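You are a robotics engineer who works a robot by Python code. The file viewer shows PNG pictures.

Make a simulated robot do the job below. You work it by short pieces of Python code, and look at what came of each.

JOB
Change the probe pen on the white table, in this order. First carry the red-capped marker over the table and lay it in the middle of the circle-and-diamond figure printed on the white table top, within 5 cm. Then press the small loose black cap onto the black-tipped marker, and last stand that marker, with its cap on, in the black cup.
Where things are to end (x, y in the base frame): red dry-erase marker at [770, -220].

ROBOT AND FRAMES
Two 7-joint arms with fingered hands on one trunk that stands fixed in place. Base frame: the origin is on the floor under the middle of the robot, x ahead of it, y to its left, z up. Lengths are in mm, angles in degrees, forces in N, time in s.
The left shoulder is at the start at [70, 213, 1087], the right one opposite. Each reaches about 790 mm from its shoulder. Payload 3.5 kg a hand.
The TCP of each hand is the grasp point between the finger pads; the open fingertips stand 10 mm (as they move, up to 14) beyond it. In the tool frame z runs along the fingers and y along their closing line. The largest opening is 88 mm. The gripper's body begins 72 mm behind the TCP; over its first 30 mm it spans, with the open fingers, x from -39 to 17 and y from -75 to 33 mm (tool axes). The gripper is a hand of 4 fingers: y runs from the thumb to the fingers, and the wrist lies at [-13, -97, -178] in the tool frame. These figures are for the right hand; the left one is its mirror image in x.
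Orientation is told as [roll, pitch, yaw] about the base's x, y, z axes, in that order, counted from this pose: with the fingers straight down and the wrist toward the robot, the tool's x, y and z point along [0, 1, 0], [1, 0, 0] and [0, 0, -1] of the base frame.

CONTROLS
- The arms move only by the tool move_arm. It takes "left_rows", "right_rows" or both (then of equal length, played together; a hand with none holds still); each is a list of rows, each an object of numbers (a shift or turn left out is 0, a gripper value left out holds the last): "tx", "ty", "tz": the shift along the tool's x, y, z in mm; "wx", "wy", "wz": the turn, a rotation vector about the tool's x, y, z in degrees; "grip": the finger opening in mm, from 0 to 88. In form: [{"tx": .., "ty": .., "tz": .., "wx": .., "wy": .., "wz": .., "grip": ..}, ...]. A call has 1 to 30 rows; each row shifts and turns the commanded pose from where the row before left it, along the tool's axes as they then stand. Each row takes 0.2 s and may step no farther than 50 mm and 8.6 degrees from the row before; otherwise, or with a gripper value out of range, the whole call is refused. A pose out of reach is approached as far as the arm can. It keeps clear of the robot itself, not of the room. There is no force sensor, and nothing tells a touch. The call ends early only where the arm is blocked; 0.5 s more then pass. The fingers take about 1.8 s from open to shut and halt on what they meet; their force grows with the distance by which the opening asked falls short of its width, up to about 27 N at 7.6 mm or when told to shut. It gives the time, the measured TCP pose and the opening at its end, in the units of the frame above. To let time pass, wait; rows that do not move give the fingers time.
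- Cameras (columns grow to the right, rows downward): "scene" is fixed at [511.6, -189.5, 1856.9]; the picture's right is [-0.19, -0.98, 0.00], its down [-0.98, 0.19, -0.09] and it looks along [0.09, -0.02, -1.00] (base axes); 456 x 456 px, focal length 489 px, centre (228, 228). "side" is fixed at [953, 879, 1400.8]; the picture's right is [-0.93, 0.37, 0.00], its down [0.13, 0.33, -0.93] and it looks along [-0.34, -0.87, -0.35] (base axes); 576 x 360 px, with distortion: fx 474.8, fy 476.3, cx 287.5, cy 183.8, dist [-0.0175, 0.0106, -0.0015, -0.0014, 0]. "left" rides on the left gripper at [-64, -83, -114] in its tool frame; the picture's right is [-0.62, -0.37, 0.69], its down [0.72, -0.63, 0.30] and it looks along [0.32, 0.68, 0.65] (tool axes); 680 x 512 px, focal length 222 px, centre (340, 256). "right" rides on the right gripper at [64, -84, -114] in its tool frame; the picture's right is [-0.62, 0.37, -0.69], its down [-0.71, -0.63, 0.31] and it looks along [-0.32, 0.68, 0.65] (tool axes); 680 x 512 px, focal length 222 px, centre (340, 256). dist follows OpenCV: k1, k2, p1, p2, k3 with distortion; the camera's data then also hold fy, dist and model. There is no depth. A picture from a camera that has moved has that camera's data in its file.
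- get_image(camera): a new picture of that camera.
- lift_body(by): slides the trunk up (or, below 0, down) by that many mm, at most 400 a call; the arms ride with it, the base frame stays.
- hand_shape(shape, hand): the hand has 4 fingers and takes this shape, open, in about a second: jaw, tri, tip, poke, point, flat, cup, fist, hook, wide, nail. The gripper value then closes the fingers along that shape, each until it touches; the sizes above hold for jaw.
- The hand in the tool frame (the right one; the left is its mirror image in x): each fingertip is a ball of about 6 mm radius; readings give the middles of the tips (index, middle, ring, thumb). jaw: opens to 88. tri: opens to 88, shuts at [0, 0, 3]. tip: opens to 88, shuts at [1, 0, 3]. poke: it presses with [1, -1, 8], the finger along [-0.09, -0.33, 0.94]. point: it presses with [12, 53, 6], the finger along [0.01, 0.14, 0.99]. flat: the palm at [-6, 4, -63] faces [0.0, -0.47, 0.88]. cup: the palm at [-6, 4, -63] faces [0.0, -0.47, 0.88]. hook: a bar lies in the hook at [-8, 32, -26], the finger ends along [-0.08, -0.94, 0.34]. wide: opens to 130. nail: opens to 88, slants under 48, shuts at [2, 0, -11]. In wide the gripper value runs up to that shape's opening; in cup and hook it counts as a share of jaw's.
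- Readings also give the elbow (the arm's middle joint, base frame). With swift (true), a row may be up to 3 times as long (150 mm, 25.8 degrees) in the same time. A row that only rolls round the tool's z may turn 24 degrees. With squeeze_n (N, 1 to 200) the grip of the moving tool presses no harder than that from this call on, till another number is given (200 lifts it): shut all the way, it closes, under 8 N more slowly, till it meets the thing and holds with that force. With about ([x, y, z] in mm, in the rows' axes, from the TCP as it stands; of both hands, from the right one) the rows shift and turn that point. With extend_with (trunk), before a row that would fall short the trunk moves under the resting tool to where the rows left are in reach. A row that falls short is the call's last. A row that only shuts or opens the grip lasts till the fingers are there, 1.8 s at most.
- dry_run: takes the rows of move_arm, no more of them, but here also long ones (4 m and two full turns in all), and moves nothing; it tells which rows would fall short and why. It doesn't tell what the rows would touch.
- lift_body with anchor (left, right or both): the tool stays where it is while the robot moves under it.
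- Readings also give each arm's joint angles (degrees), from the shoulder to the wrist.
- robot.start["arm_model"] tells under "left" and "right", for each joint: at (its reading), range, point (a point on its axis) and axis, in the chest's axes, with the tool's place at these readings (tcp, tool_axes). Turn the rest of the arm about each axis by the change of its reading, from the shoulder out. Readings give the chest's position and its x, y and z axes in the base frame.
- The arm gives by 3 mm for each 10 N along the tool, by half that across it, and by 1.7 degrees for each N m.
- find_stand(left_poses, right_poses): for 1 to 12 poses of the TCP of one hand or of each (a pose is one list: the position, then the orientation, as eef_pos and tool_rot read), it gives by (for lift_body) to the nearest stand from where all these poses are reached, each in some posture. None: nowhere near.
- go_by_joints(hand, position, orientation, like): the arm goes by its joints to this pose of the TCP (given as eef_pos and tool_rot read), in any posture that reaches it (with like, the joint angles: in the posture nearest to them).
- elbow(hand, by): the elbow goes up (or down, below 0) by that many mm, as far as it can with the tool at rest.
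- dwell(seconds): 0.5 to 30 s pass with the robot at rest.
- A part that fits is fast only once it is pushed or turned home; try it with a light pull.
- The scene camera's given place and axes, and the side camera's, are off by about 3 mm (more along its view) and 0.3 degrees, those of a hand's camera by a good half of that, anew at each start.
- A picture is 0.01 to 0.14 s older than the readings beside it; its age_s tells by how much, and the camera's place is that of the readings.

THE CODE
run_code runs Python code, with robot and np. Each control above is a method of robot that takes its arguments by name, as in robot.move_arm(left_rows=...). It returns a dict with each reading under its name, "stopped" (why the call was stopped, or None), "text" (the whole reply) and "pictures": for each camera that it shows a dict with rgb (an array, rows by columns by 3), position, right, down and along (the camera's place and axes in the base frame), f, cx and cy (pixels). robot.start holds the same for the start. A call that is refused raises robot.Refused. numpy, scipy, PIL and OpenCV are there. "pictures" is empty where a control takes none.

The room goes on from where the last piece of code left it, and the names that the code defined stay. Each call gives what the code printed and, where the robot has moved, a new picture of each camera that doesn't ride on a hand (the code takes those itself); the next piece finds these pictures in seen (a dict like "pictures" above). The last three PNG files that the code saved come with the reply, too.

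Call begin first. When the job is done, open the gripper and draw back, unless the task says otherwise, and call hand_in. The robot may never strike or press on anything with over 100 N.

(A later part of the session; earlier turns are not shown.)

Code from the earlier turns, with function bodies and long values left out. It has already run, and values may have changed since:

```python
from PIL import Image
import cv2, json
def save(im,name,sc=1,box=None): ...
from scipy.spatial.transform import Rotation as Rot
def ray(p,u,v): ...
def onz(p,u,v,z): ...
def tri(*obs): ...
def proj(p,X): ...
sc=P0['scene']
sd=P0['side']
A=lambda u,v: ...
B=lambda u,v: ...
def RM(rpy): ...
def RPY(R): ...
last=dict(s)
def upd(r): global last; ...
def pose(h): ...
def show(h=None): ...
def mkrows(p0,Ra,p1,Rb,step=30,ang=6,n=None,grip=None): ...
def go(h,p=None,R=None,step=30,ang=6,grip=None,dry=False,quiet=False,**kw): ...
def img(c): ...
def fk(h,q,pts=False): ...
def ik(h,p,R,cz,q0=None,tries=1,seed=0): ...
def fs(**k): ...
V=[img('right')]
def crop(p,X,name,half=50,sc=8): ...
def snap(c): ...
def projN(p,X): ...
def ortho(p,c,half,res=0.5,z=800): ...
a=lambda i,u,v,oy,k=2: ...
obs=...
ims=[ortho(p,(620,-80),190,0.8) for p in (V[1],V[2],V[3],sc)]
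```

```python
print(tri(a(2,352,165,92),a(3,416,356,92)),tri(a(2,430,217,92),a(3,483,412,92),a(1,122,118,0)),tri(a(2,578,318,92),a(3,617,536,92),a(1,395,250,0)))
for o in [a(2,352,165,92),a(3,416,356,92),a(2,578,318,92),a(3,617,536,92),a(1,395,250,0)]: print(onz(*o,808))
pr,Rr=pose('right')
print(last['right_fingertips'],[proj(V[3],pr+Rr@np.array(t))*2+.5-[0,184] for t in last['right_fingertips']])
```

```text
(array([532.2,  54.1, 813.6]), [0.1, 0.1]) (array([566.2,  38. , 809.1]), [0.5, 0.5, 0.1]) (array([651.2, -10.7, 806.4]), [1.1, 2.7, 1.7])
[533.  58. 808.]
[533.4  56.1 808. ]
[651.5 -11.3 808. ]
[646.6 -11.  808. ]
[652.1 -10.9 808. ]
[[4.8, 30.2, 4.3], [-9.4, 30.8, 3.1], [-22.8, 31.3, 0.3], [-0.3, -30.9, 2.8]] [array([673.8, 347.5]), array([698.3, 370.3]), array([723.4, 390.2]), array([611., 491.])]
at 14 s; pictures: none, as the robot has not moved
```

```python
def fine(h,p,R,n=2,**k):
    R=RM(R) if np.shape(R)==(3,) else R
    for i in range(n):
        pn,Rn=pose(h)
        if i and np.linalg.norm(pn-p)<0.7 and np.degrees(Rot.from_matrix(Rn.T@R).magnitude())<0.5: break
        go(h,p,R,quiet=True,**k)
    show(h)
fine('right',np.array([589,25.2,835]),[0,0,60.4],step=20,grip=44)
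fine('right',np.array([589,25.2,814]),[0,0,60.4],step=7)
for i in range(5):
    upd(robot.move_arm(right_rows=[{'tz':1.0},{}])); print(last['right_eef_pos'],last['right_tool_rot'],last['right_fingertips'])
p=snap('right'); save(p['rgb'],'a.png',3,(150,150,470,450))
```

```text
right [587.8, 24.7, 836.2] [-0.2, -0.1, 60.3] open 42.7 q [128.9, -14.3, 0.6, 72.5, -37.4, -21.5, -22.0] elb [307.9, -142.8, 1156.6] t 16.0
right [589.2, 26.1, 814.3] [0.0, 0.0, 60.3] open 42.7 q [126.2, -14.7, 0.2, 71.9, -36.6, -19.9, -23.0] elb [318.6, -139.3, 1142.6] t 17.6
[587.5, 26.5, 813.3] [0.0, 0.0, 60.3] [[4.6, 28.4, 3.0], [-8.8, 28.3, 4.1], [-22.7, 28.3, -0.3], [0.7, -28.0, 2.3]]
[588.7, 26.1, 812.7] [0.0, 0.1, 60.3] [[4.6, 28.4, 3.0], [-8.8, 28.3, 4.1], [-22.7, 28.3, -0.3], [0.7, -28.0, 2.3]]
[588.7, 25.6, 812.0] [0.0, 0.0, 60.3] [[4.6, 28.4, 3.0], [-8.8, 28.3, 4.1], [-22.7, 28.3, -0.3], [0.7, -28.0, 2.3]]
[588.3, 25.0, 810.1] [0.0, 0.0, 60.3] [[4.6, 28.4, 3.0], [-8.8, 28.3, 4.1], [-22.7, 28.3, -0.3], [0.7, -28.0, 2.3]]
[588.2, 24.7, 809.9] [-0.1, 0.0, 60.3] [[4.6, 28.4, 3.0], [-8.7, 28.5, 2.4], [-22.7, 28.3, -0.3], [0.7, -28.0, 2.3]]
at 21 s; pictures: scene, side, a.png
```

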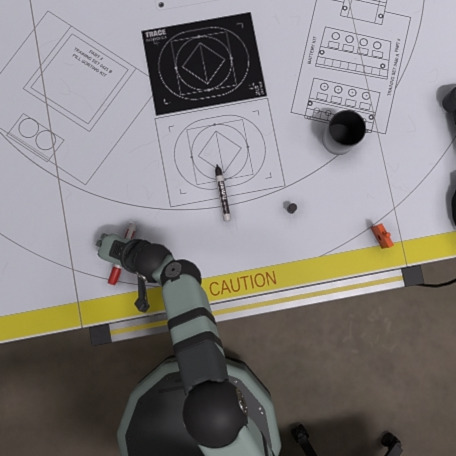

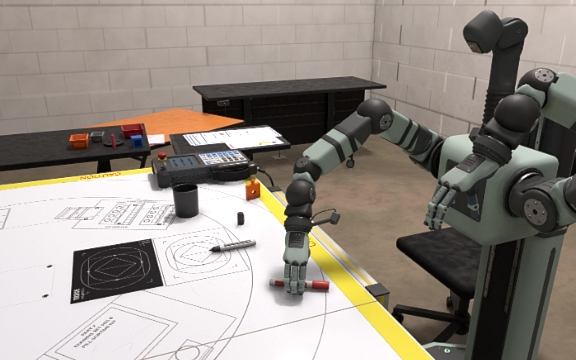

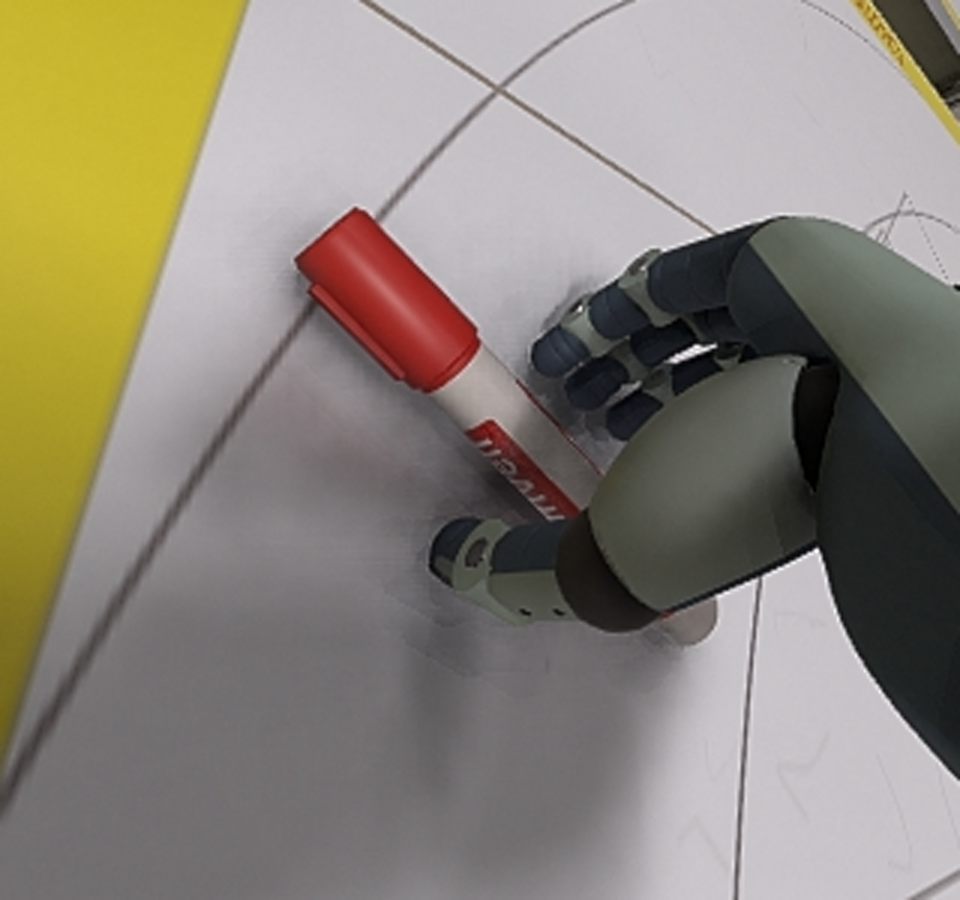

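```python
upd(robot.move_arm(right_rows=[{'tz':-0.8},{'grip':28}]))
upd(robot.move_arm(right_rows=[{'grip':0},{},{}],squeeze_n=12)); show('right'); print(last['right_fingertips'])
p=snap('right'); save(p['rgb'],'a.png',3,(150,150,470,450))
upd(robot.move_arm(right_rows=[{'tz':-6}]*3+[{'tz':-15}]*2)); show('right'); print(last['right_fingertips'])
p=snap('right'); save(p['rgb'],'b.png',3,(150,150,470,450))
```

```text
right [588.1, 25.0, 810.2] [-0.1, 0.1, 60.3] open 11.8 q [126.0, -14.8, 0.1, 72.2, -36.5, -19.3, -23.3] elb [316.9, -138.7, 1140.5] t 23.9
[[4.3, 10.6, 2.4], [-9.0, 9.3, 3.2], [-22.9, 6.3, 0.8], [1.9, -14.3, 1.7]]
right [588.5, 25.0, 859.7] [-0.1, 0.0, 60.3] open 12.2 q [131.0, -13.6, 1.4, 71.2, -37.9, -24.7, -20.4] elb [305.7, -142.4, 1163.5] t 25.9
[[4.3, 10.6, 2.4], [-9.2, 9.4, 2.6], [-22.5, 8.2, -0.2], [1.9, -14.3, 1.7]]
at 26 s; pictures: scene, side, a.png, b.png
```

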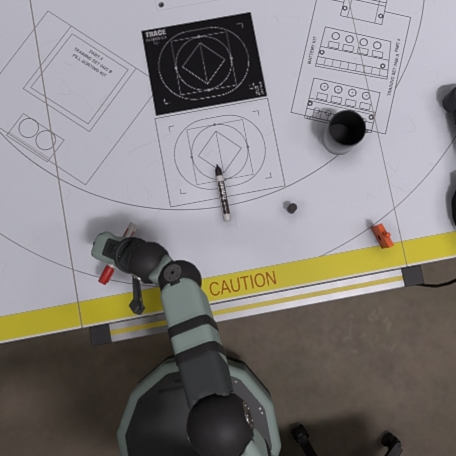

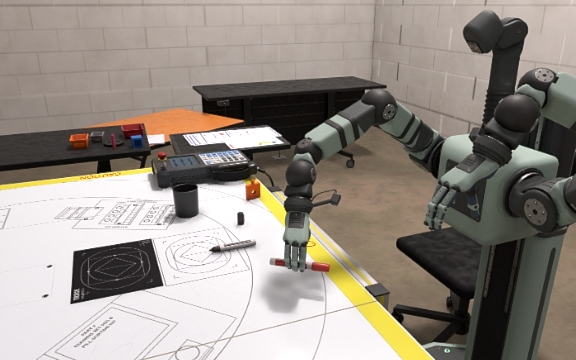

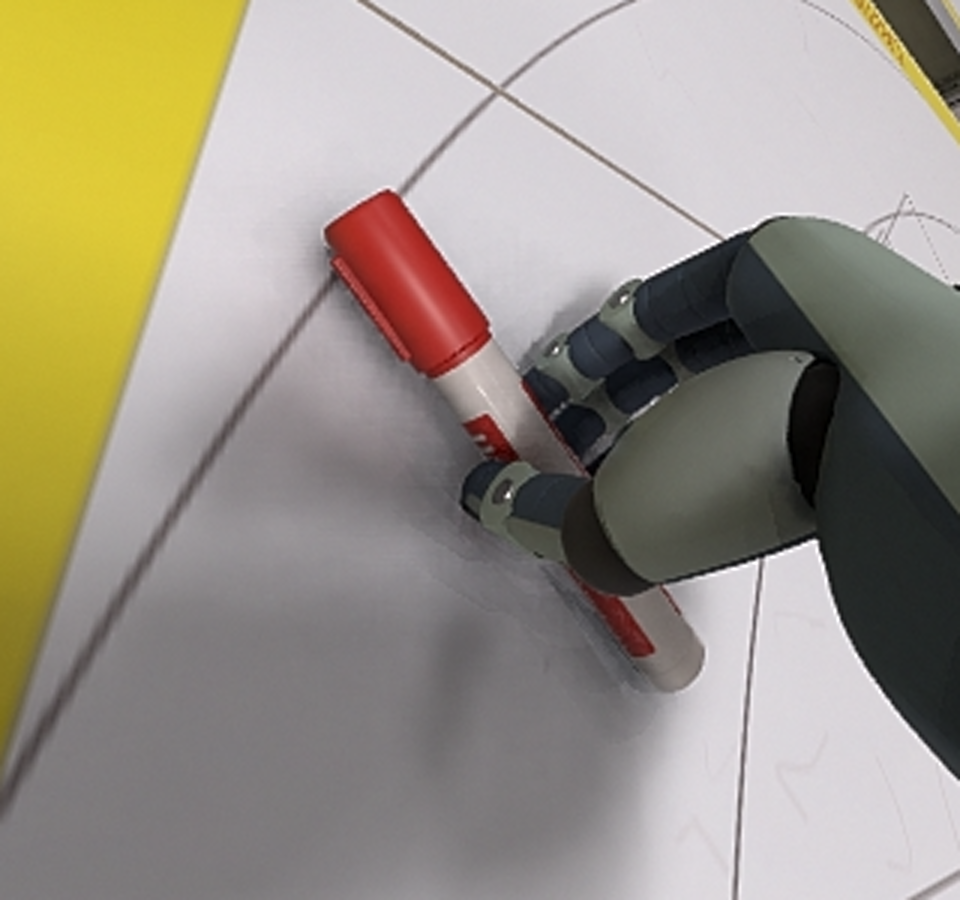

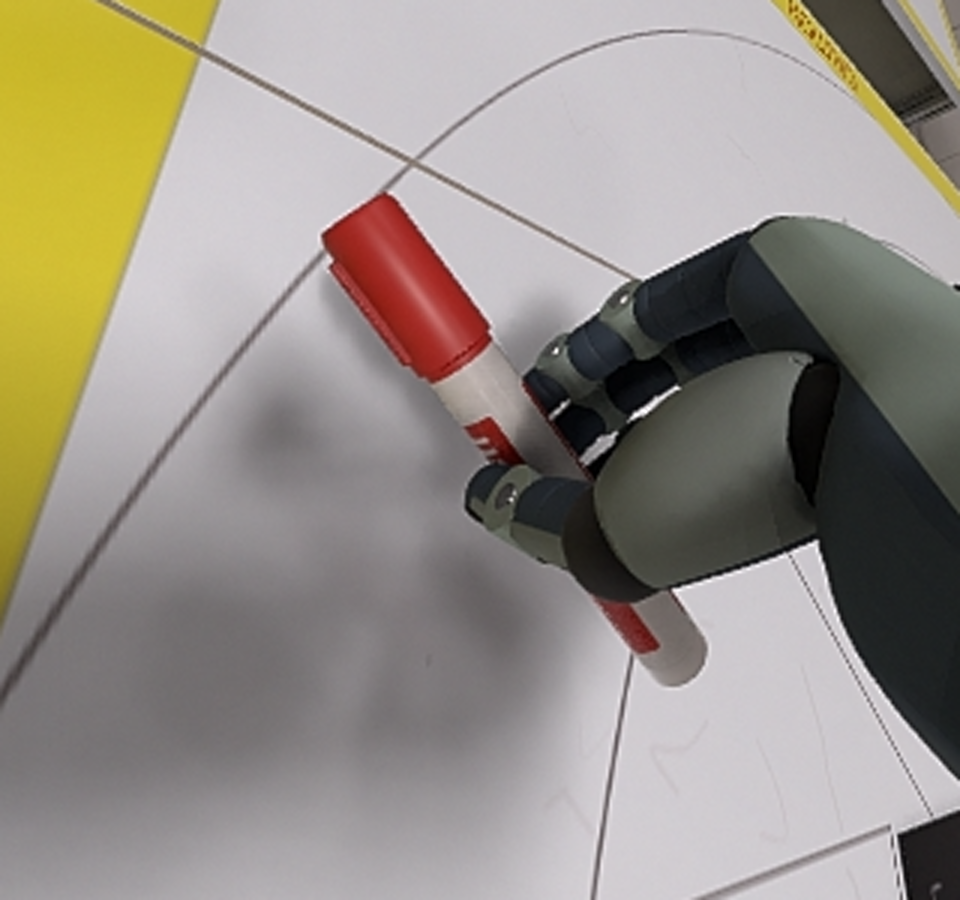

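```python
go('right',[690,-200,865],[0,-8,10],step=25,ang=5)
for pit in (-8,-11,-14):
    print(pit); go('right',[778,-222,812],[0,pit,0],dry=True)
p=snap('right'); save(p['rgb'],'b.png',3,(150,150,470,450))
```

```text
right [690.9, -198.8, 865.3] [-0.4, -8.2, 10.0] open 12.1 q [130.5, -1.1, -9.1, 74.4, -16.2, -10.4, -2.4] elb [313.0, -212.3, 1168.3] t 29.1
  err [0.9 1.2 0.3] 0.4
-8
every row is in reach
right fingertips at the last pose, as now bent (base frame): [[788.0, -218.0, 810.0], [787.0, -231.0, 810.0], [785.0, -245.0, 812.0], [764.0, -222.0, 808.0]]
-11
every row is in reach
right fingertips at the last pose, as now bent (base frame): [[788.0, -218.0, 810.0], [787.0, -231.0, 810.0], [785.0, -245.0, 813.0], [764.0, -222.0, 807.0]]
-14
every row is in reach
right fingertips at the last pose, as now bent (base frame): [[788.0, -218.0, 811.0], [787.0, -231.0, 811.0], [785.0, -245.0, 813.0], [764.0, -222.0, 806.0]]
at 30 s; pictures: scene, side, b.png
```

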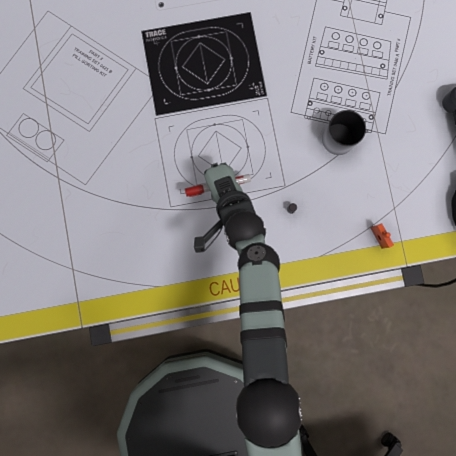

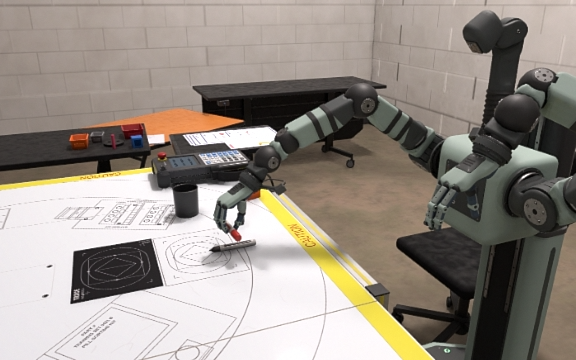

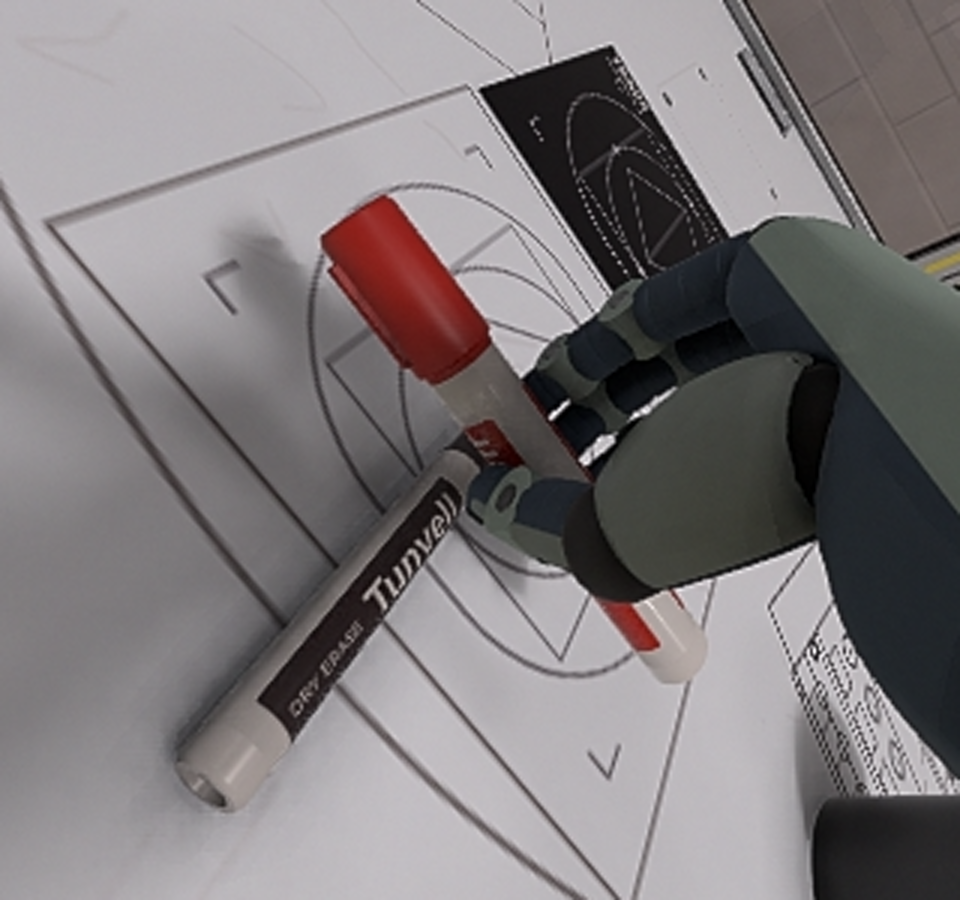

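```python
fine('right',np.array([778,-224,840]),[0,-9,0],step=20)
fine('right',np.array([778,-224,816]),[0,-9,0],step=8)
def tips(h):
    p,R=pose(h); return np.array([p+R@np.array(t) for t in last[h+'_fingertips']])
def rel(h,d,n=1,pad=1,**k):
    p,R=pose(h);t=R.T@np.array(d,float)/n
    return upd(robot.move_arm(**{h+'_rows':[dict(tx=float(t[0]),ty=float(t[1]),tz=float(t[2]))]*n+[{}]*pad},**k))
for i in range(3):
    rel('right',[0,0,-1.5]); print(last['right_eef_pos'],last['right_fingertips'])
p=snap('right'); save(p['rgb'],'b.png',3,(150,150,470,450))
```

```text
right [777.4, -224.1, 841.7] [0.4, -9.3, 0.0] open 10.3 q [107.0, 1.7, -6.5, 33.0, -7.6, -27.1, 5.5] elb [358.1, -225.2, 1058.7] t 32.5
right [777.9, -224.6, 815.4] [-0.2, -9.1, 0.1] open 12.2 q [104.0, 1.5, -6.6, 31.7, -7.1, -25.6, 5.2] elb [362.7, -224.1, 1039.7] t 34.2
[778.1, -224.6, 814.2] [[3.0, 10.0, 3.6], [-10.3, 10.0, 3.2], [-22.5, 8.2, -0.2], [0.0, -14.7, 1.4]]
[778.8, -225.9, 813.2] [[3.0, 10.0, 3.6], [-10.3, 10.0, 3.2], [-22.5, 8.2, -0.2], [0.0, -14.7, 1.4]]
[780.4, -225.4, 812.2] [[3.0, 10.0, 3.6], [-10.3, 10.0, 3.2], [-22.5, 8.2, -0.2], [0.0, -14.7, 1.4]]
at 36 s; pictures: scene, side, b.png
```

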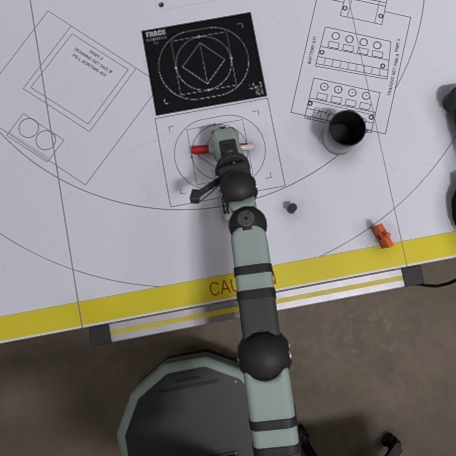

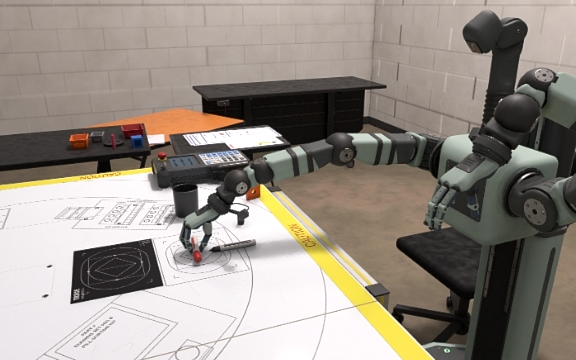

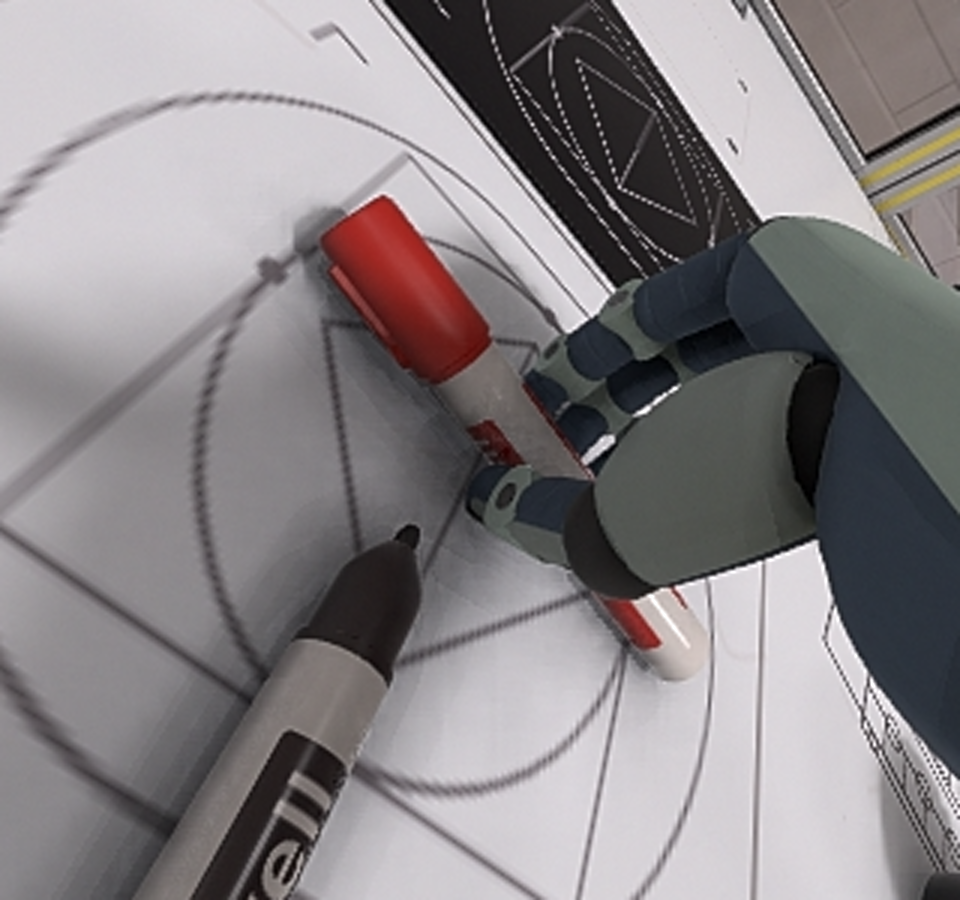

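```python
rel('right',[0,0,-1.5]); print(last['right_eef_pos'],last['right_fingertips'])
upd(robot.move_arm(right_rows=[{'grip':20},{},{}])); print(last['right_eef_pos'],last['right_fingertips'])
rel('right',[0,0,1.2])
upd(robot.move_arm(right_rows=[{'grip':30},{},{}])); print(last['right_eef_pos'],last['right_fingertips'])
p=snap('right'); save(p['rgb'],'a.png',3,(150,150,470,450))
rel('right',[0,0,30],n=4,pad=0)
go('right',[700,-215,900],[0,-5,0],step=20)
p=snap('right');V.append(p); save(p['rgb'],'b.png',2,(0,92,480,512))
```

```text
[778.0, -224.7, 812.6] [[4.3, 10.5, 3.1], [-10.3, 10.0, 3.2], [-22.5, 8.2, -0.2], [-0.7, -12.9, 1.8]]
[778.4, -224.9, 812.5] [[4.6, 15.1, 2.2], [-9.2, 13.3, 2.9], [-23.8, 12.2, 0.2], [-0.5, -16.1, 0.2]]
[778.1, -223.8, 813.8] [[5.2, 19.6, 2.6], [-9.9, 20.1, 3.3], [-24.2, 21.7, 0.0], [0.3, -26.0, 3.0]]
right [699.7, -216.1, 898.9] [0.1, -5.2, 0.0] open 28.2 q [132.1, -1.9, -8.2, 68.6, -8.9, -20.9, 5.2] elb [309.5, -210.8, 1174.3] t 43.8
  err [-0.3 -1.1 -1.1] 0.2
at 44 s; pictures: scene, side, a.png, b.png
```

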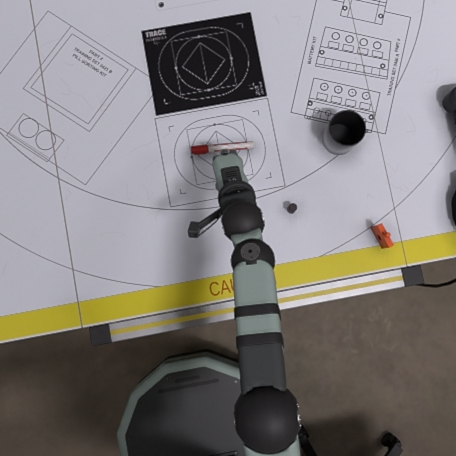

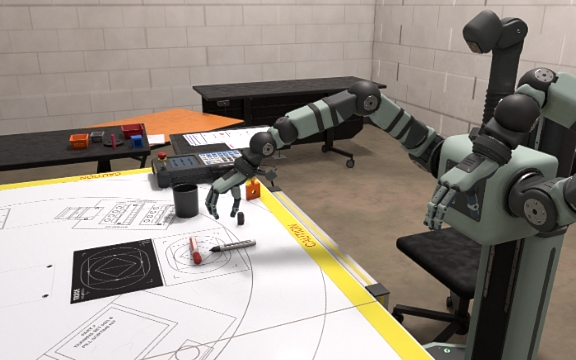

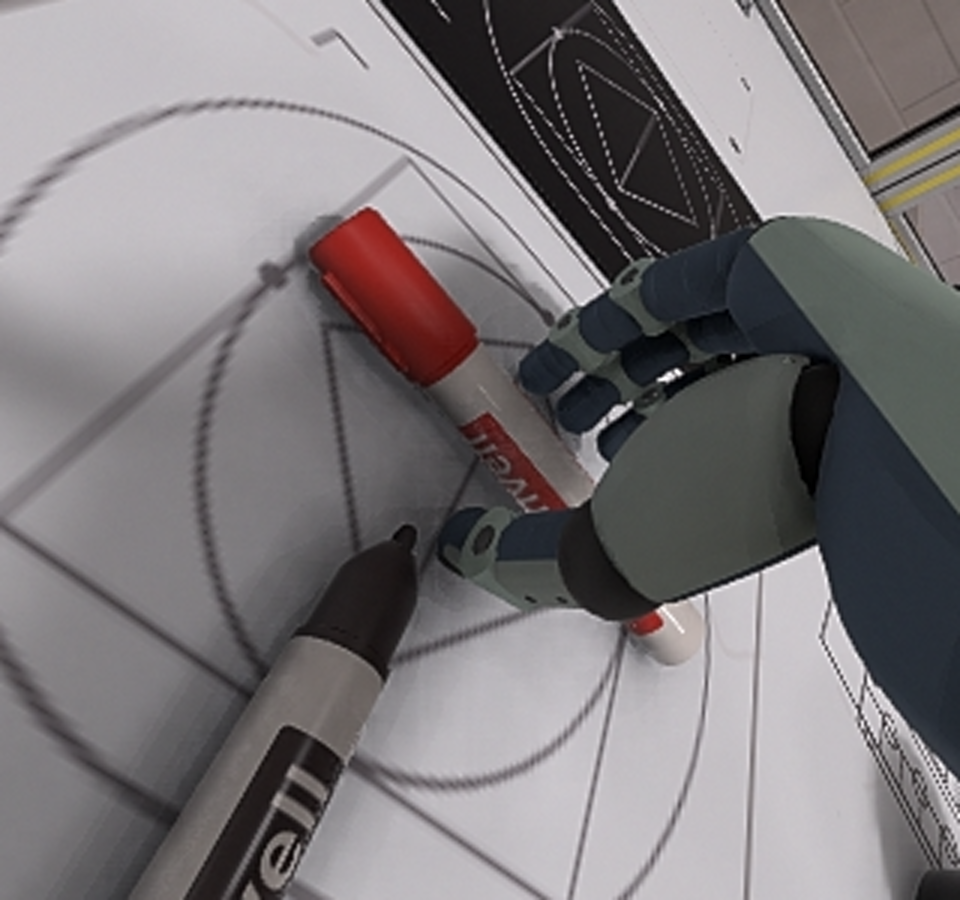

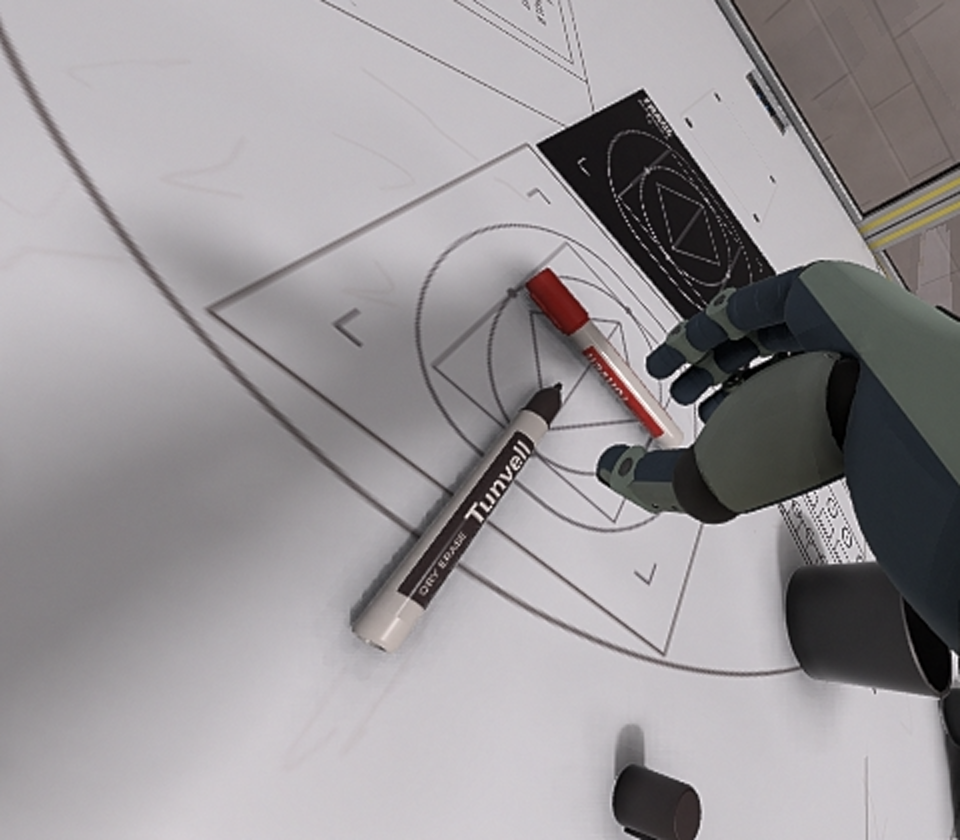

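```python
p=V[-1]
b4=lambda u,v:(V[4],(u+.5)/2-.5,92+(v+.5)/2-.5)
print('red',onz(*b4(538,277),810),onz(*b4(677,442),808))
print('tip',tri(b4(560,384),a(2,733,607,92),a(1,652,510,0),a(0,319,188,0,1.5)))
print('butt',tri(b4(372,637),a(2,571,708,92),a(1,516,581,0),a(0,148,240,0,1.5)))
qr=last['right_joint angles']
for rpy in ([0,0,90],[-10,0,90],[-20,0,90],[-30,0,90],[0,0,75],[-10,0,75],[0,0,60],[0,0,-90],[10,0,-90]):
  for x in (650,675):
    o=ik('right',[x,-208,811],RM(rpy),997,q0=qr)[0]; print(rpy,x,o)
```

```text
red [ 785.2 -161.8  810. ] [ 774.1 -295.9  808. ]
tip (array([ 747.9, -211.7,  804.7]), [1.2, 0.9, 2.1, 1.1])
butt (array([ 622.6, -210.7,  804.3]), [1.0, 0.8, 0.3, 0.3])
[0, 0, 90] 650 (5.2, array([ 93.7,  12.3,  35.9,  11.3,  -0.1, -88. , -97.7]))
[0, 0, 90] 675 (22.5, array([ 93.8,  11.9,  35.9,  11.3,  -0. , -84.4, -98. ]))
[-10, 0, 90] 650 (0.0, array([102.2,  19.6,  20.3,  32.5, -38.4, -66.7, -72. ]))
[-10, 0, 90] 675 (0.9, array([  93.6,   12.6,   37.3,   11.6,   -0.8,  -80.8, -103. ]))
[-20, 0, 90] 650 (0.0, array([109.3,  15. ,  -7.3,  43.3, -60.6, -38.6, -62.5]))
[-20, 0, 90] 675 (0.0, array([102.4,  18.5,  12.6,  32.4, -45.8, -54.4, -71.8]))
[-30, 0, 90] 650 (0.0, array([116.3,  10. , -18.3,  60.6, -60.4, -19.1, -74.8]))
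[-30, 0, 90] 675 (0.0, array([109.4,  12.2, -14.8,  45.4, -61.3, -24.3, -67.9]))
[0, 0, 75] 650 (0.0, array([101.8,  18.9,  22.2,  31.2, -31.4, -67.6, -59.5]))
[0, 0, 75] 675 (4.8, array([ 93.6,  12.3,  36.2,  11.3,  -0.1, -79. , -85.6]))
[-10, 0, 75] 650 (0.0, array([111. ,  14.2,  -4.8,  45.3, -52.3, -41.3, -49.6]))
[-10, 0, 75] 675 (0.0, array([103.6,  16.9,  12.1,  32.8, -39.1, -54.9, -57.8]))
[0, 0, 60] 650 (0.0, array([111.1,  15.4,   0. ,  45.7, -44.6, -44.5, -37.4]))
[0, 0, 60] 675 (0.0, array([103.1,  16.9,  15.4,  31.8, -31.7, -56.9, -45.8]))
[0, 0, -90] 650 (0.0, array([102.2, -20.8, -27.4,  33.1,  24.2, -77.9,  78.4]))
[0, 0, -90] 675 (6.1, array([ 93.7, -13.1, -35.7,  11.3,   0.1, -88.3,  98.4]))
[10, 0, -90] 650 (0.0, array([110.8, -21. ,  -9.2,  48.2,  43.1, -56.7,  72. ]))
[10, 0, -90] 675 (0.0, array([103.2, -20.9, -22.3,  35.2,  31. , -67. ,  79.4]))
at 44 s; pictures: none, as the robot has not moved
```

```python
def side_R(h,phi,down=0):
    z=np.array([np.cos(np.radians(phi))*np.cos(np.radians(down)),np.sin(np.radians(phi))*np.cos(np.radians(down)),-np.sin(np.radians(down))])
    y=np.array([-np.sin(np.radians(phi)),np.cos(np.radians(phi)),0])*(1 if h=='left' else -1)
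    return np.c_[np.cross(y,z),y,z]
ql=last['left_joint angles']
for P in ([560,-20,811],[580,0,811]):
  for yaw in (0,15,30):
    R=RM([0,0,yaw])@RM([0,0,90]).T@RM([-15,0,90])
    print('lay',P,yaw,ik('right',P,R,997,q0=qr)[0],' L',ik('left',P,RM([0,0,yaw]),997,q0=[130,0,30,80,40,-10,0])[0])
for P in ([530,-60,872],[540,0,872]):
  for phi in (-30,-50,-70):
    o=ik('left',P,side_R('left',phi),997,q0=[80,0,0,90,0,0,-80])[0]
    print('hold',P,phi,o, fk('left',o[1],True)[2][[3,5]].ravel()+[3,0,997]*2)
for yaw in (0,20,40): print('cap',yaw,ik('right',[530,-60,950],RM([0,0,yaw]),997,q0=qr)[0])
for dn in (0,30,45,60):
  for phi in (0,20,40):
    o=ik('right',[751,-481,930],side_R('right',phi,dn),997,q0=[90,10,0,50,0,0,60])[0];print('cup',dn,phi,o)
```

```text
lay [560, -20, 811] 0 (0.0, array([135.2, -21. ,  30.4,  88.5,  39.3, -12.2,   9.3]))  L (0.0, array([130.2, -10.1,  41.3,  89.2,  40.8,  -3.9,   9.6]))
lay [560, -20, 811] 15 (0.0, array([140. , -21. ,  23.1,  95.7,  21.3,  -5.6,   2.1]))  L (0.0, array([128.7, -16. ,  42.3,  83. ,  51. ,  -9.6,  22. ]))
lay [560, -20, 811] 30 (0.0, array([142. , -21. ,  15. ,  99.3,   3.6,  -0.4,  -9.2]))  L (0.0, array([124.3, -21. ,  44.3,  72.3,  63.6, -15.7,  28.6]))
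lay [580, 0, 811] 0 (0.0, array([128.9, -21. ,  33.9,  77.8,  46.2, -13.8,   2.5]))  L (0.0, array([128.9,  -7.9,  38.8,  86.8,  38.6,  -4.5,   5.8]))
lay [580, 0, 811] 15 (0.0, array([135.2, -21. ,  25.3,  87.1,  25.7,  -9. ,  -1.3]))  L (0.0, array([127.3, -13.7,  39.8,  80.8,  49. ,  -9.5,  18.4]))
lay [580, 0, 811] 30 (0.0, array([138. , -21. ,  17. ,  91.6,   7.1,  -4.4, -10.3]))  L (0.0, array([124.2, -19.8,  39.5,  71.2,  59.1, -17.2,  27.2]))
hold [530, -60, 872] -30 (0.0, array([ 99.3,  -4.6,  45.2, 105. , -42.7, 112.2,   3.9])) [ 362.5  169.4 1024.7  327.4  -54.6  859.4]
hold [530, -60, 872] -50 (0.0, array([110.2,  -5.4,  26.2, 112.3, -59.1,  91.7,   8.2])) [ 354.1  173.4 1074.4  341.3   14.3  859.4]
hold [530, -60, 872] -70 (0.0, array([ 84. ,  28. ,  58. , 112.9, -49.8,  45.5, -25.8])) [339.8 330.4 953.8 378.   74.4 859.4]
hold [540, 0, 872] -30 (0.0, array([  26. ,   -2.1,  116.4,  108.6,  -82. ,   29.8, -116.2])) [211.7 176.8 738.9 337.4   5.5 859.4]
hold [540, 0, 872] -50 (0.0, array([ 67.1,  25.5,  70. , 115.4, -82. ,  55.8, -67.3])) [323.2 316.1 880.3 351.3  74.4 859.4]
hold [540, 0, 872] -70 (0.0, array([ 89.8,  37. ,  50.6, 115.4, -49.5,  38.4, -20.4])) [319.7 373.5 978.5 388.  134.4 859.4]
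cap 0 (0.0, array([164.4, -17.6,  11.6, 103.6,  -1.3, -21.9,  21.4]))
cap 20 (0.0, array([162.1, -11.9,   7. , 103.5, -13.8, -19.1,   2.4]))
cap 40 (0.0, array([157.5,  -6.6,   3. ,  99.3, -26.5, -22.8, -15.1]))
cup 0 0 (0.0, array([111.6,  25.5,  13.4,  59.1,  22.9,  42.4,  83.2]))
cup 0 20 (0.0, array([112.5,  33.7,   2.3,  57.7, -16.2,  33.8,  66. ]))
cup 0 40 (0.0, array([ 85.4,  40.5,  33.3,  16.4, -38.3,  -5.4,  54.4]))
cup 30 0 (0.0, array([118.3,  15.9,  -1.5,  52.7,  26.5,   1.8,  76.7]))
cup 30 20 (0.0, array([121.8,  25.4,  -6.2,  55.5,  -0.6,   2.9,  62.3]))
cup 30 40 (0.0, array([108.8,  35.8,   1.7,  30.9, -24.5, -16.1,  51.5]))
cup 45 0 (0.0, array([111.8,  12. ,  -9.7,  34.1,  25.8, -25.6,  70.6]))
cup 45 20 (0.0, array([118.4,  20.8,  -8.9,  43.2,   4.9, -17.6,  58.4]))
cup 45 40 (0.0, array([106.7,  31.3,   4.1,  20.3, -12.6, -32.8,  42.6]))
cup 60 0 (14.2, array([102.1,  13.3, -35. ,  11.2,   0. , -54.1,  90.1]))
cup 60 20 (4.6, array([103.6,  19. , -18.8,  11.3,   0. , -46.7,  63.3]))
cup 60 40 (10.3, array([104.1,  25.5,   2. ,  11.3,  -0. , -44.2,  32.8]))
at 44 s; pictures: none, as the robot has not moved
```

```python
upd(robot.hand_shape(shape='tri',hand='right')); print(last['right_fingertips'],last['right_opening'])
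go('right',[660,-210,890],[-8,0,45],grip=44)
go('right',[668,-210,860],[-15,0,90],dry=True)
fine('right',np.array([668,-210,860]),[-15,0,90])
print(tips('right'),last['right_fingertips'])
p=snap('right');V.append(p); save(p['rgb'],'b.png',2,(0,92,480,512))
```

```text
[[7.5, 48.8, 3.4], [-7.5, 49.3, 2.5], [-21.2, -6.3, -44.5], [0.4, -50.1, 1.4]] 81.7
right [660.7, -209.3, 890.4] [-8.0, 0.0, 45.0] open 44.7 q [130.1, 5.6, -12.2, 64.7, -37.0, -29.8, -29.2] elb [313.0, -247.9, 1165.9] t 47.9
  err [0.7 0.7 0.4] 0.0
every row is in reach
right fingertips at the last pose, as now bent (base frame): [[662.0, -183.0, 855.0], [675.0, -182.0, 859.0], [676.0, -216.0, 911.0], [669.0, -240.0, 857.0]]
right [668.3, -209.8, 859.5] [-15.3, 0.1, 90.0] open 44.7 q [102.6, 18.8, 21.8, 23.3, -46.0, -70.2, -64.9] elb [352.1, -298.4, 1032.6] t 51.3
[[ 662.6 -181.7  854.7]
 [ 675.6 -180.3  858.3]
 [ 676.3 -215.5  910.2]
 [ 669.9 -238.3  857.4]] [[6.8, 28.1, 3.1], [-6.7, 29.5, 3.0], [-21.1, -5.8, -46.8], [-1.0, -28.5, 2.5]]
at 52 s; pictures: scene, side, b.png
```

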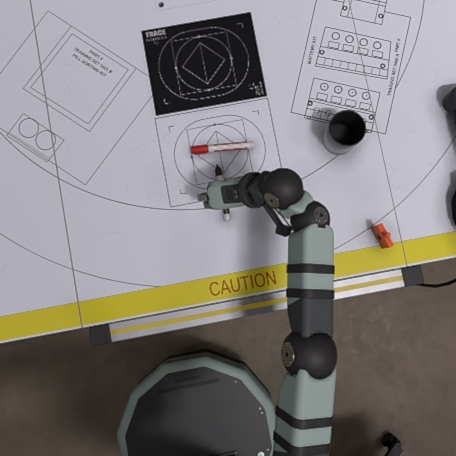

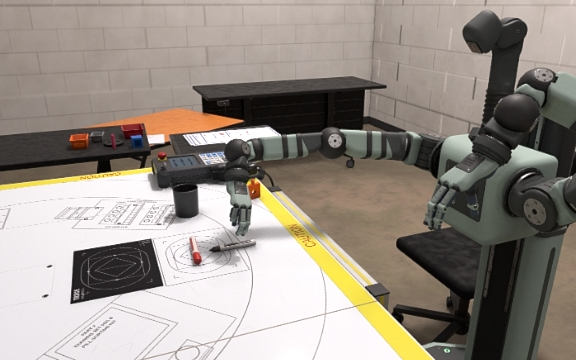

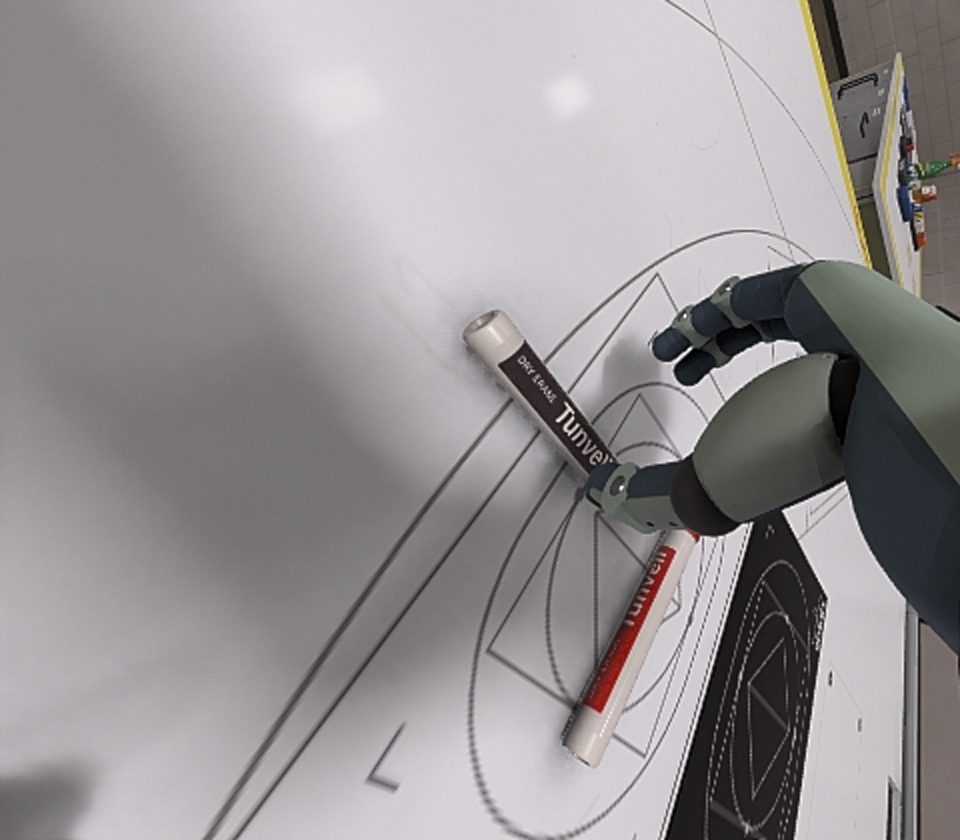

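```python
b5=lambda u,v:(V[5],(u+.5)/2-.5,92+(v+.5)/2-.5)
print('butt',tri(b5(481,321),b4(372,637),a(2,571,708,92),a(1,516,581,0),a(0,148,240,0,1.5)), onz(*b5(481,321),806))
fine('right',np.array([672,-209,825]),[-15,0,90],step=12)
fine('right',np.array([672,-209,812]),[-15,0,90],step=4)
print(tips('right'))
p=snap('right'); save(p['rgb'],'a.png',3,(150,150,470,450))
```

```text
butt (array([ 621.9, -210.1,  806. ]), [1.6, 1.1, 0.7, 0.6, 1.4]) [ 621.9 -208.3  806. ]
right [672.7, -209.2, 825.2] [-15.1, -0.1, 89.6] open 44.7 q [98.5, 18.1, 22.4, 21.8, -43.1, -68.2, -68.6] elb [356.3, -292.9, 1012.6] t 53.3
right [671.2, -207.9, 811.4] [-15.1, 0.0, 90.0] open 44.6 q [97.4, 18.1, 21.3, 22.3, -44.3, -66.6, -68.8] elb [355.2, -294.8, 1007.9] t 54.9
[[ 665.4 -179.8  806.6]
 [ 678.5 -178.4  810.2]
 [ 679.4 -213.7  862.1]
 [ 672.8 -236.4  809.2]]
at 55 s; pictures: scene, side, a.png
```

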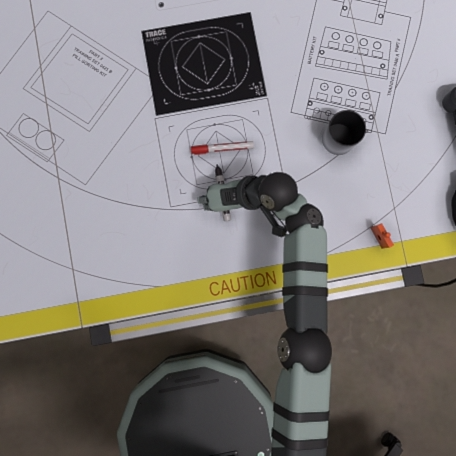

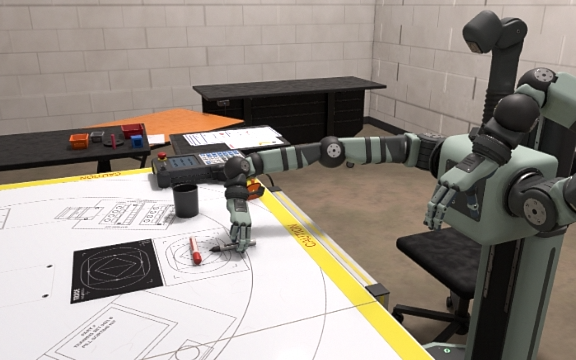

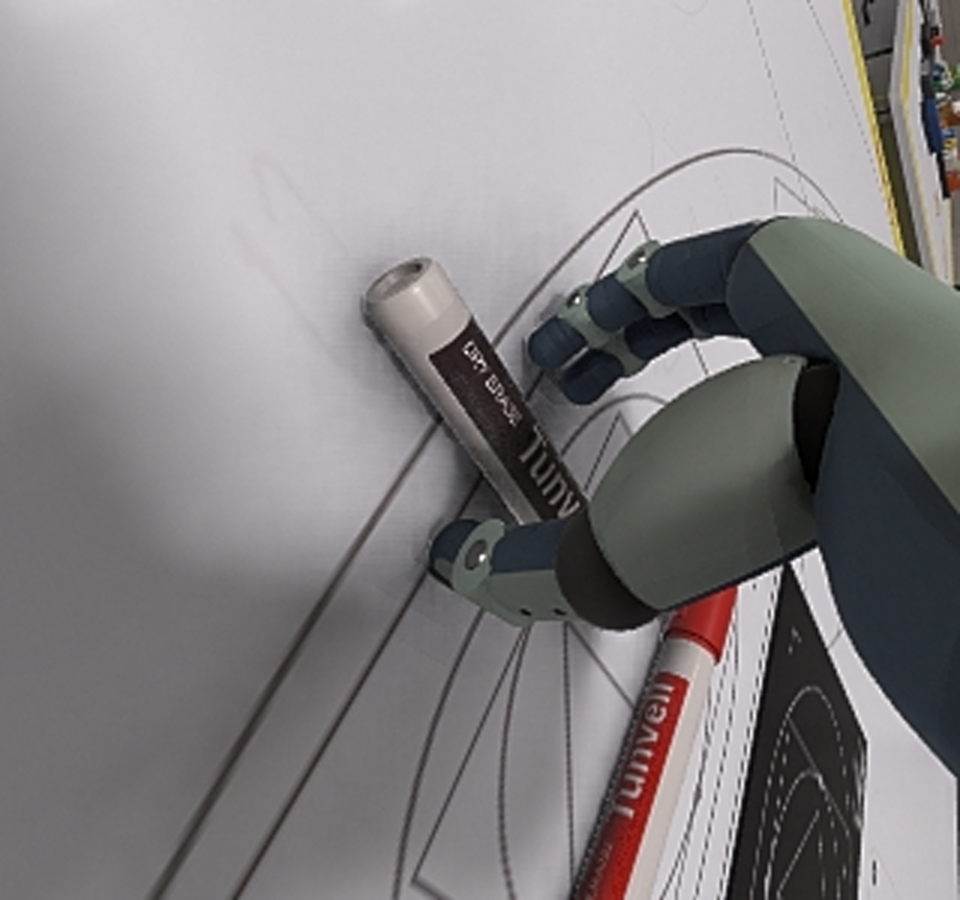

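```python
upd(robot.move_arm(right_rows=[{'grip':26}]))
upd(robot.move_arm(right_rows=[{'grip':0},{},{}],squeeze_n=12)); show('right'); print(last['right_fingertips'])
p=snap('right'); save(p['rgb'],'a.png',3,(150,150,470,450))
rel('right',[0,0,16],n=4); show('right'); print(last['right_fingertips'])
p=snap('right'); save(p['rgb'],'b.png',3,(150,150,470,450))
```

```text
right [671.2, -207.8, 811.7] [-15.1, 0.0, 90.0] open 11.0 q [97.4, 18.1, 21.4, 22.3, -44.2, -66.7, -68.8] elb [355.2, -294.8, 1007.9] t 58.4
[[8.4, 11.0, 3.2], [-8.0, 9.8, 2.5], [-21.6, -5.5, -51.2], [0.1, -13.3, 2.3]]
right [670.0, -209.0, 827.2] [-15.0, 0.0, 90.0] open 11.0 q [99.2, 18.3, 21.9, 22.8, -43.9, -68.1, -68.3] elb [350.7, -293.0, 1016.1] t 60.2
[[8.4, 11.0, 3.2], [-8.0, 9.8, 2.5], [-21.3, -4.5, -54.4], [0.1, -13.3, 2.3]]
at 61 s; pictures: scene, side, a.png, b.png
```

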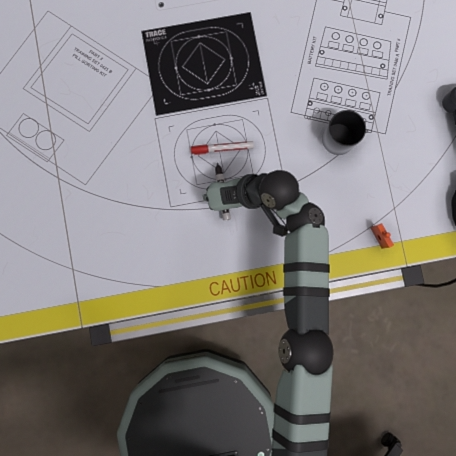

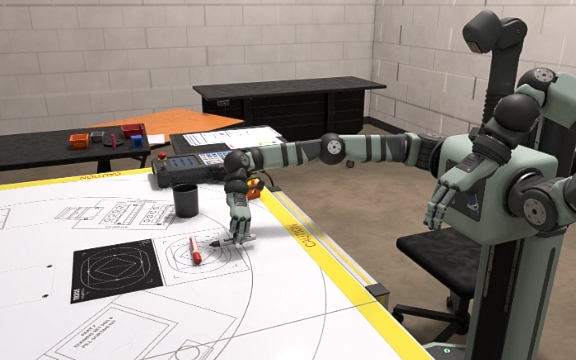

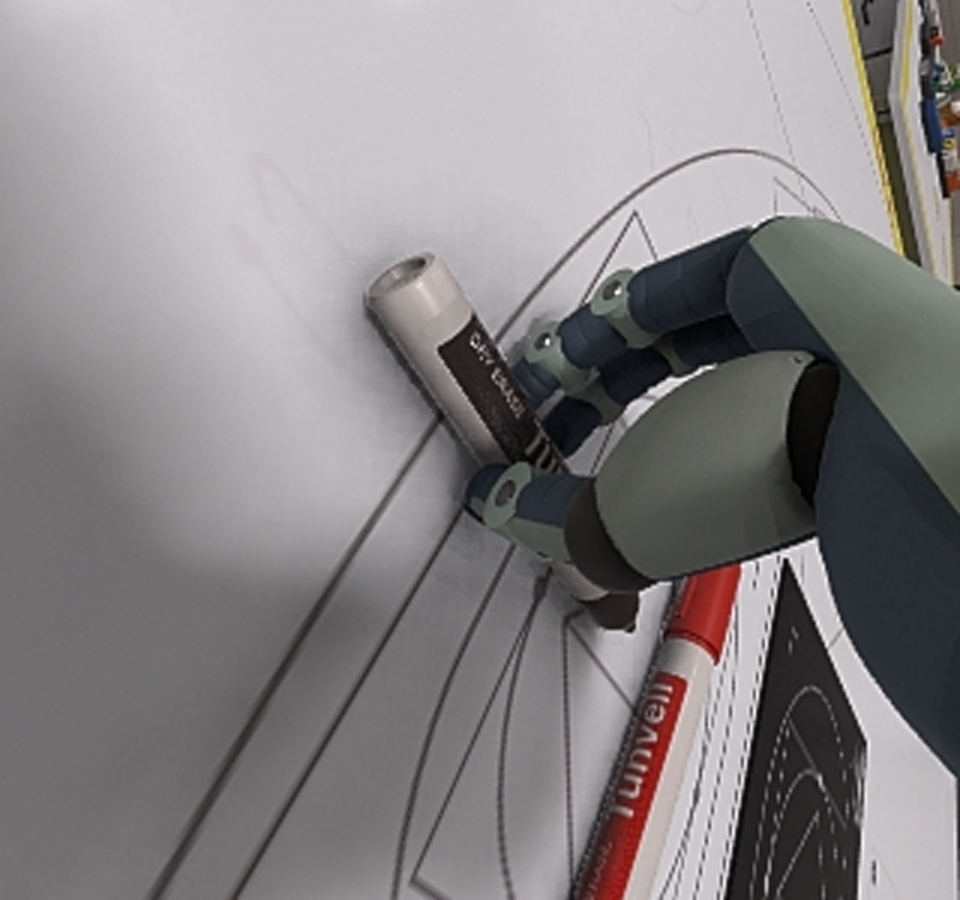

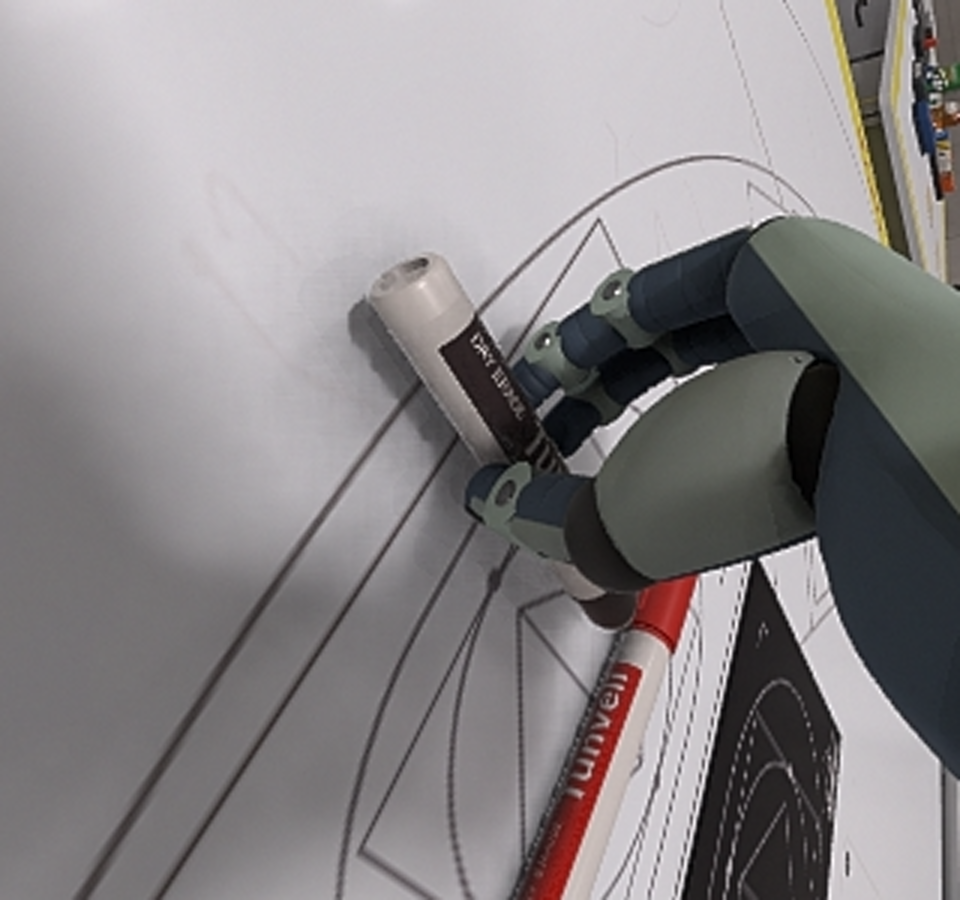

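```python
go('right',[630,-190,850],[-15,0,85],step=15)
go('right',[585,-30,845],[-15,0,15],dry=True)
go('right',[585,-30,845],[-15,0,15],step=15,ang=5)
fine('right',np.array([585,-30,818]),[-15,0,15],step=8)
p=snap('right'); save(p['rgb'],'b.png',3,(150,150,470,450))
```

```text
right [629.2, -188.4, 850.1] [-15.1, 0.3, 85.2] open 10.3 q [118.4, 8.4, -17.7, 52.0, -66.5, -32.8, -50.3] elb [338.0, -266.4, 1112.9] t 62.1
  err [-0.8  1.6  0.1] 0.4
every row is in reach
right fingertips at the last pose, as now bent (base frame): [[595.0, -22.0, 841.0], [599.0, -36.0, 844.0], [585.0, -39.0, 905.0], [574.0, -35.0, 844.0]]
right [586.2, -31.9, 845.9] [-15.0, 0.0, 15.0] open 10.3 q [140.7, -16.2, 23.9, 90.5, 23.1, -10.9, -4.7] elb [265.6, -120.4, 1194.6] t 66.3
  err [ 1.2 -1.9  0.9] 0.0
right [585.0, -29.4, 817.7] [-15.0, 0.0, 15.0] open 9.9 q [135.1, -13.1, 29.0, 90.2, 30.1, -5.8, -7.9] elb [289.8, -134.3, 1177.7] t 67.5
at 68 s; pictures: scene, side, b.png
```

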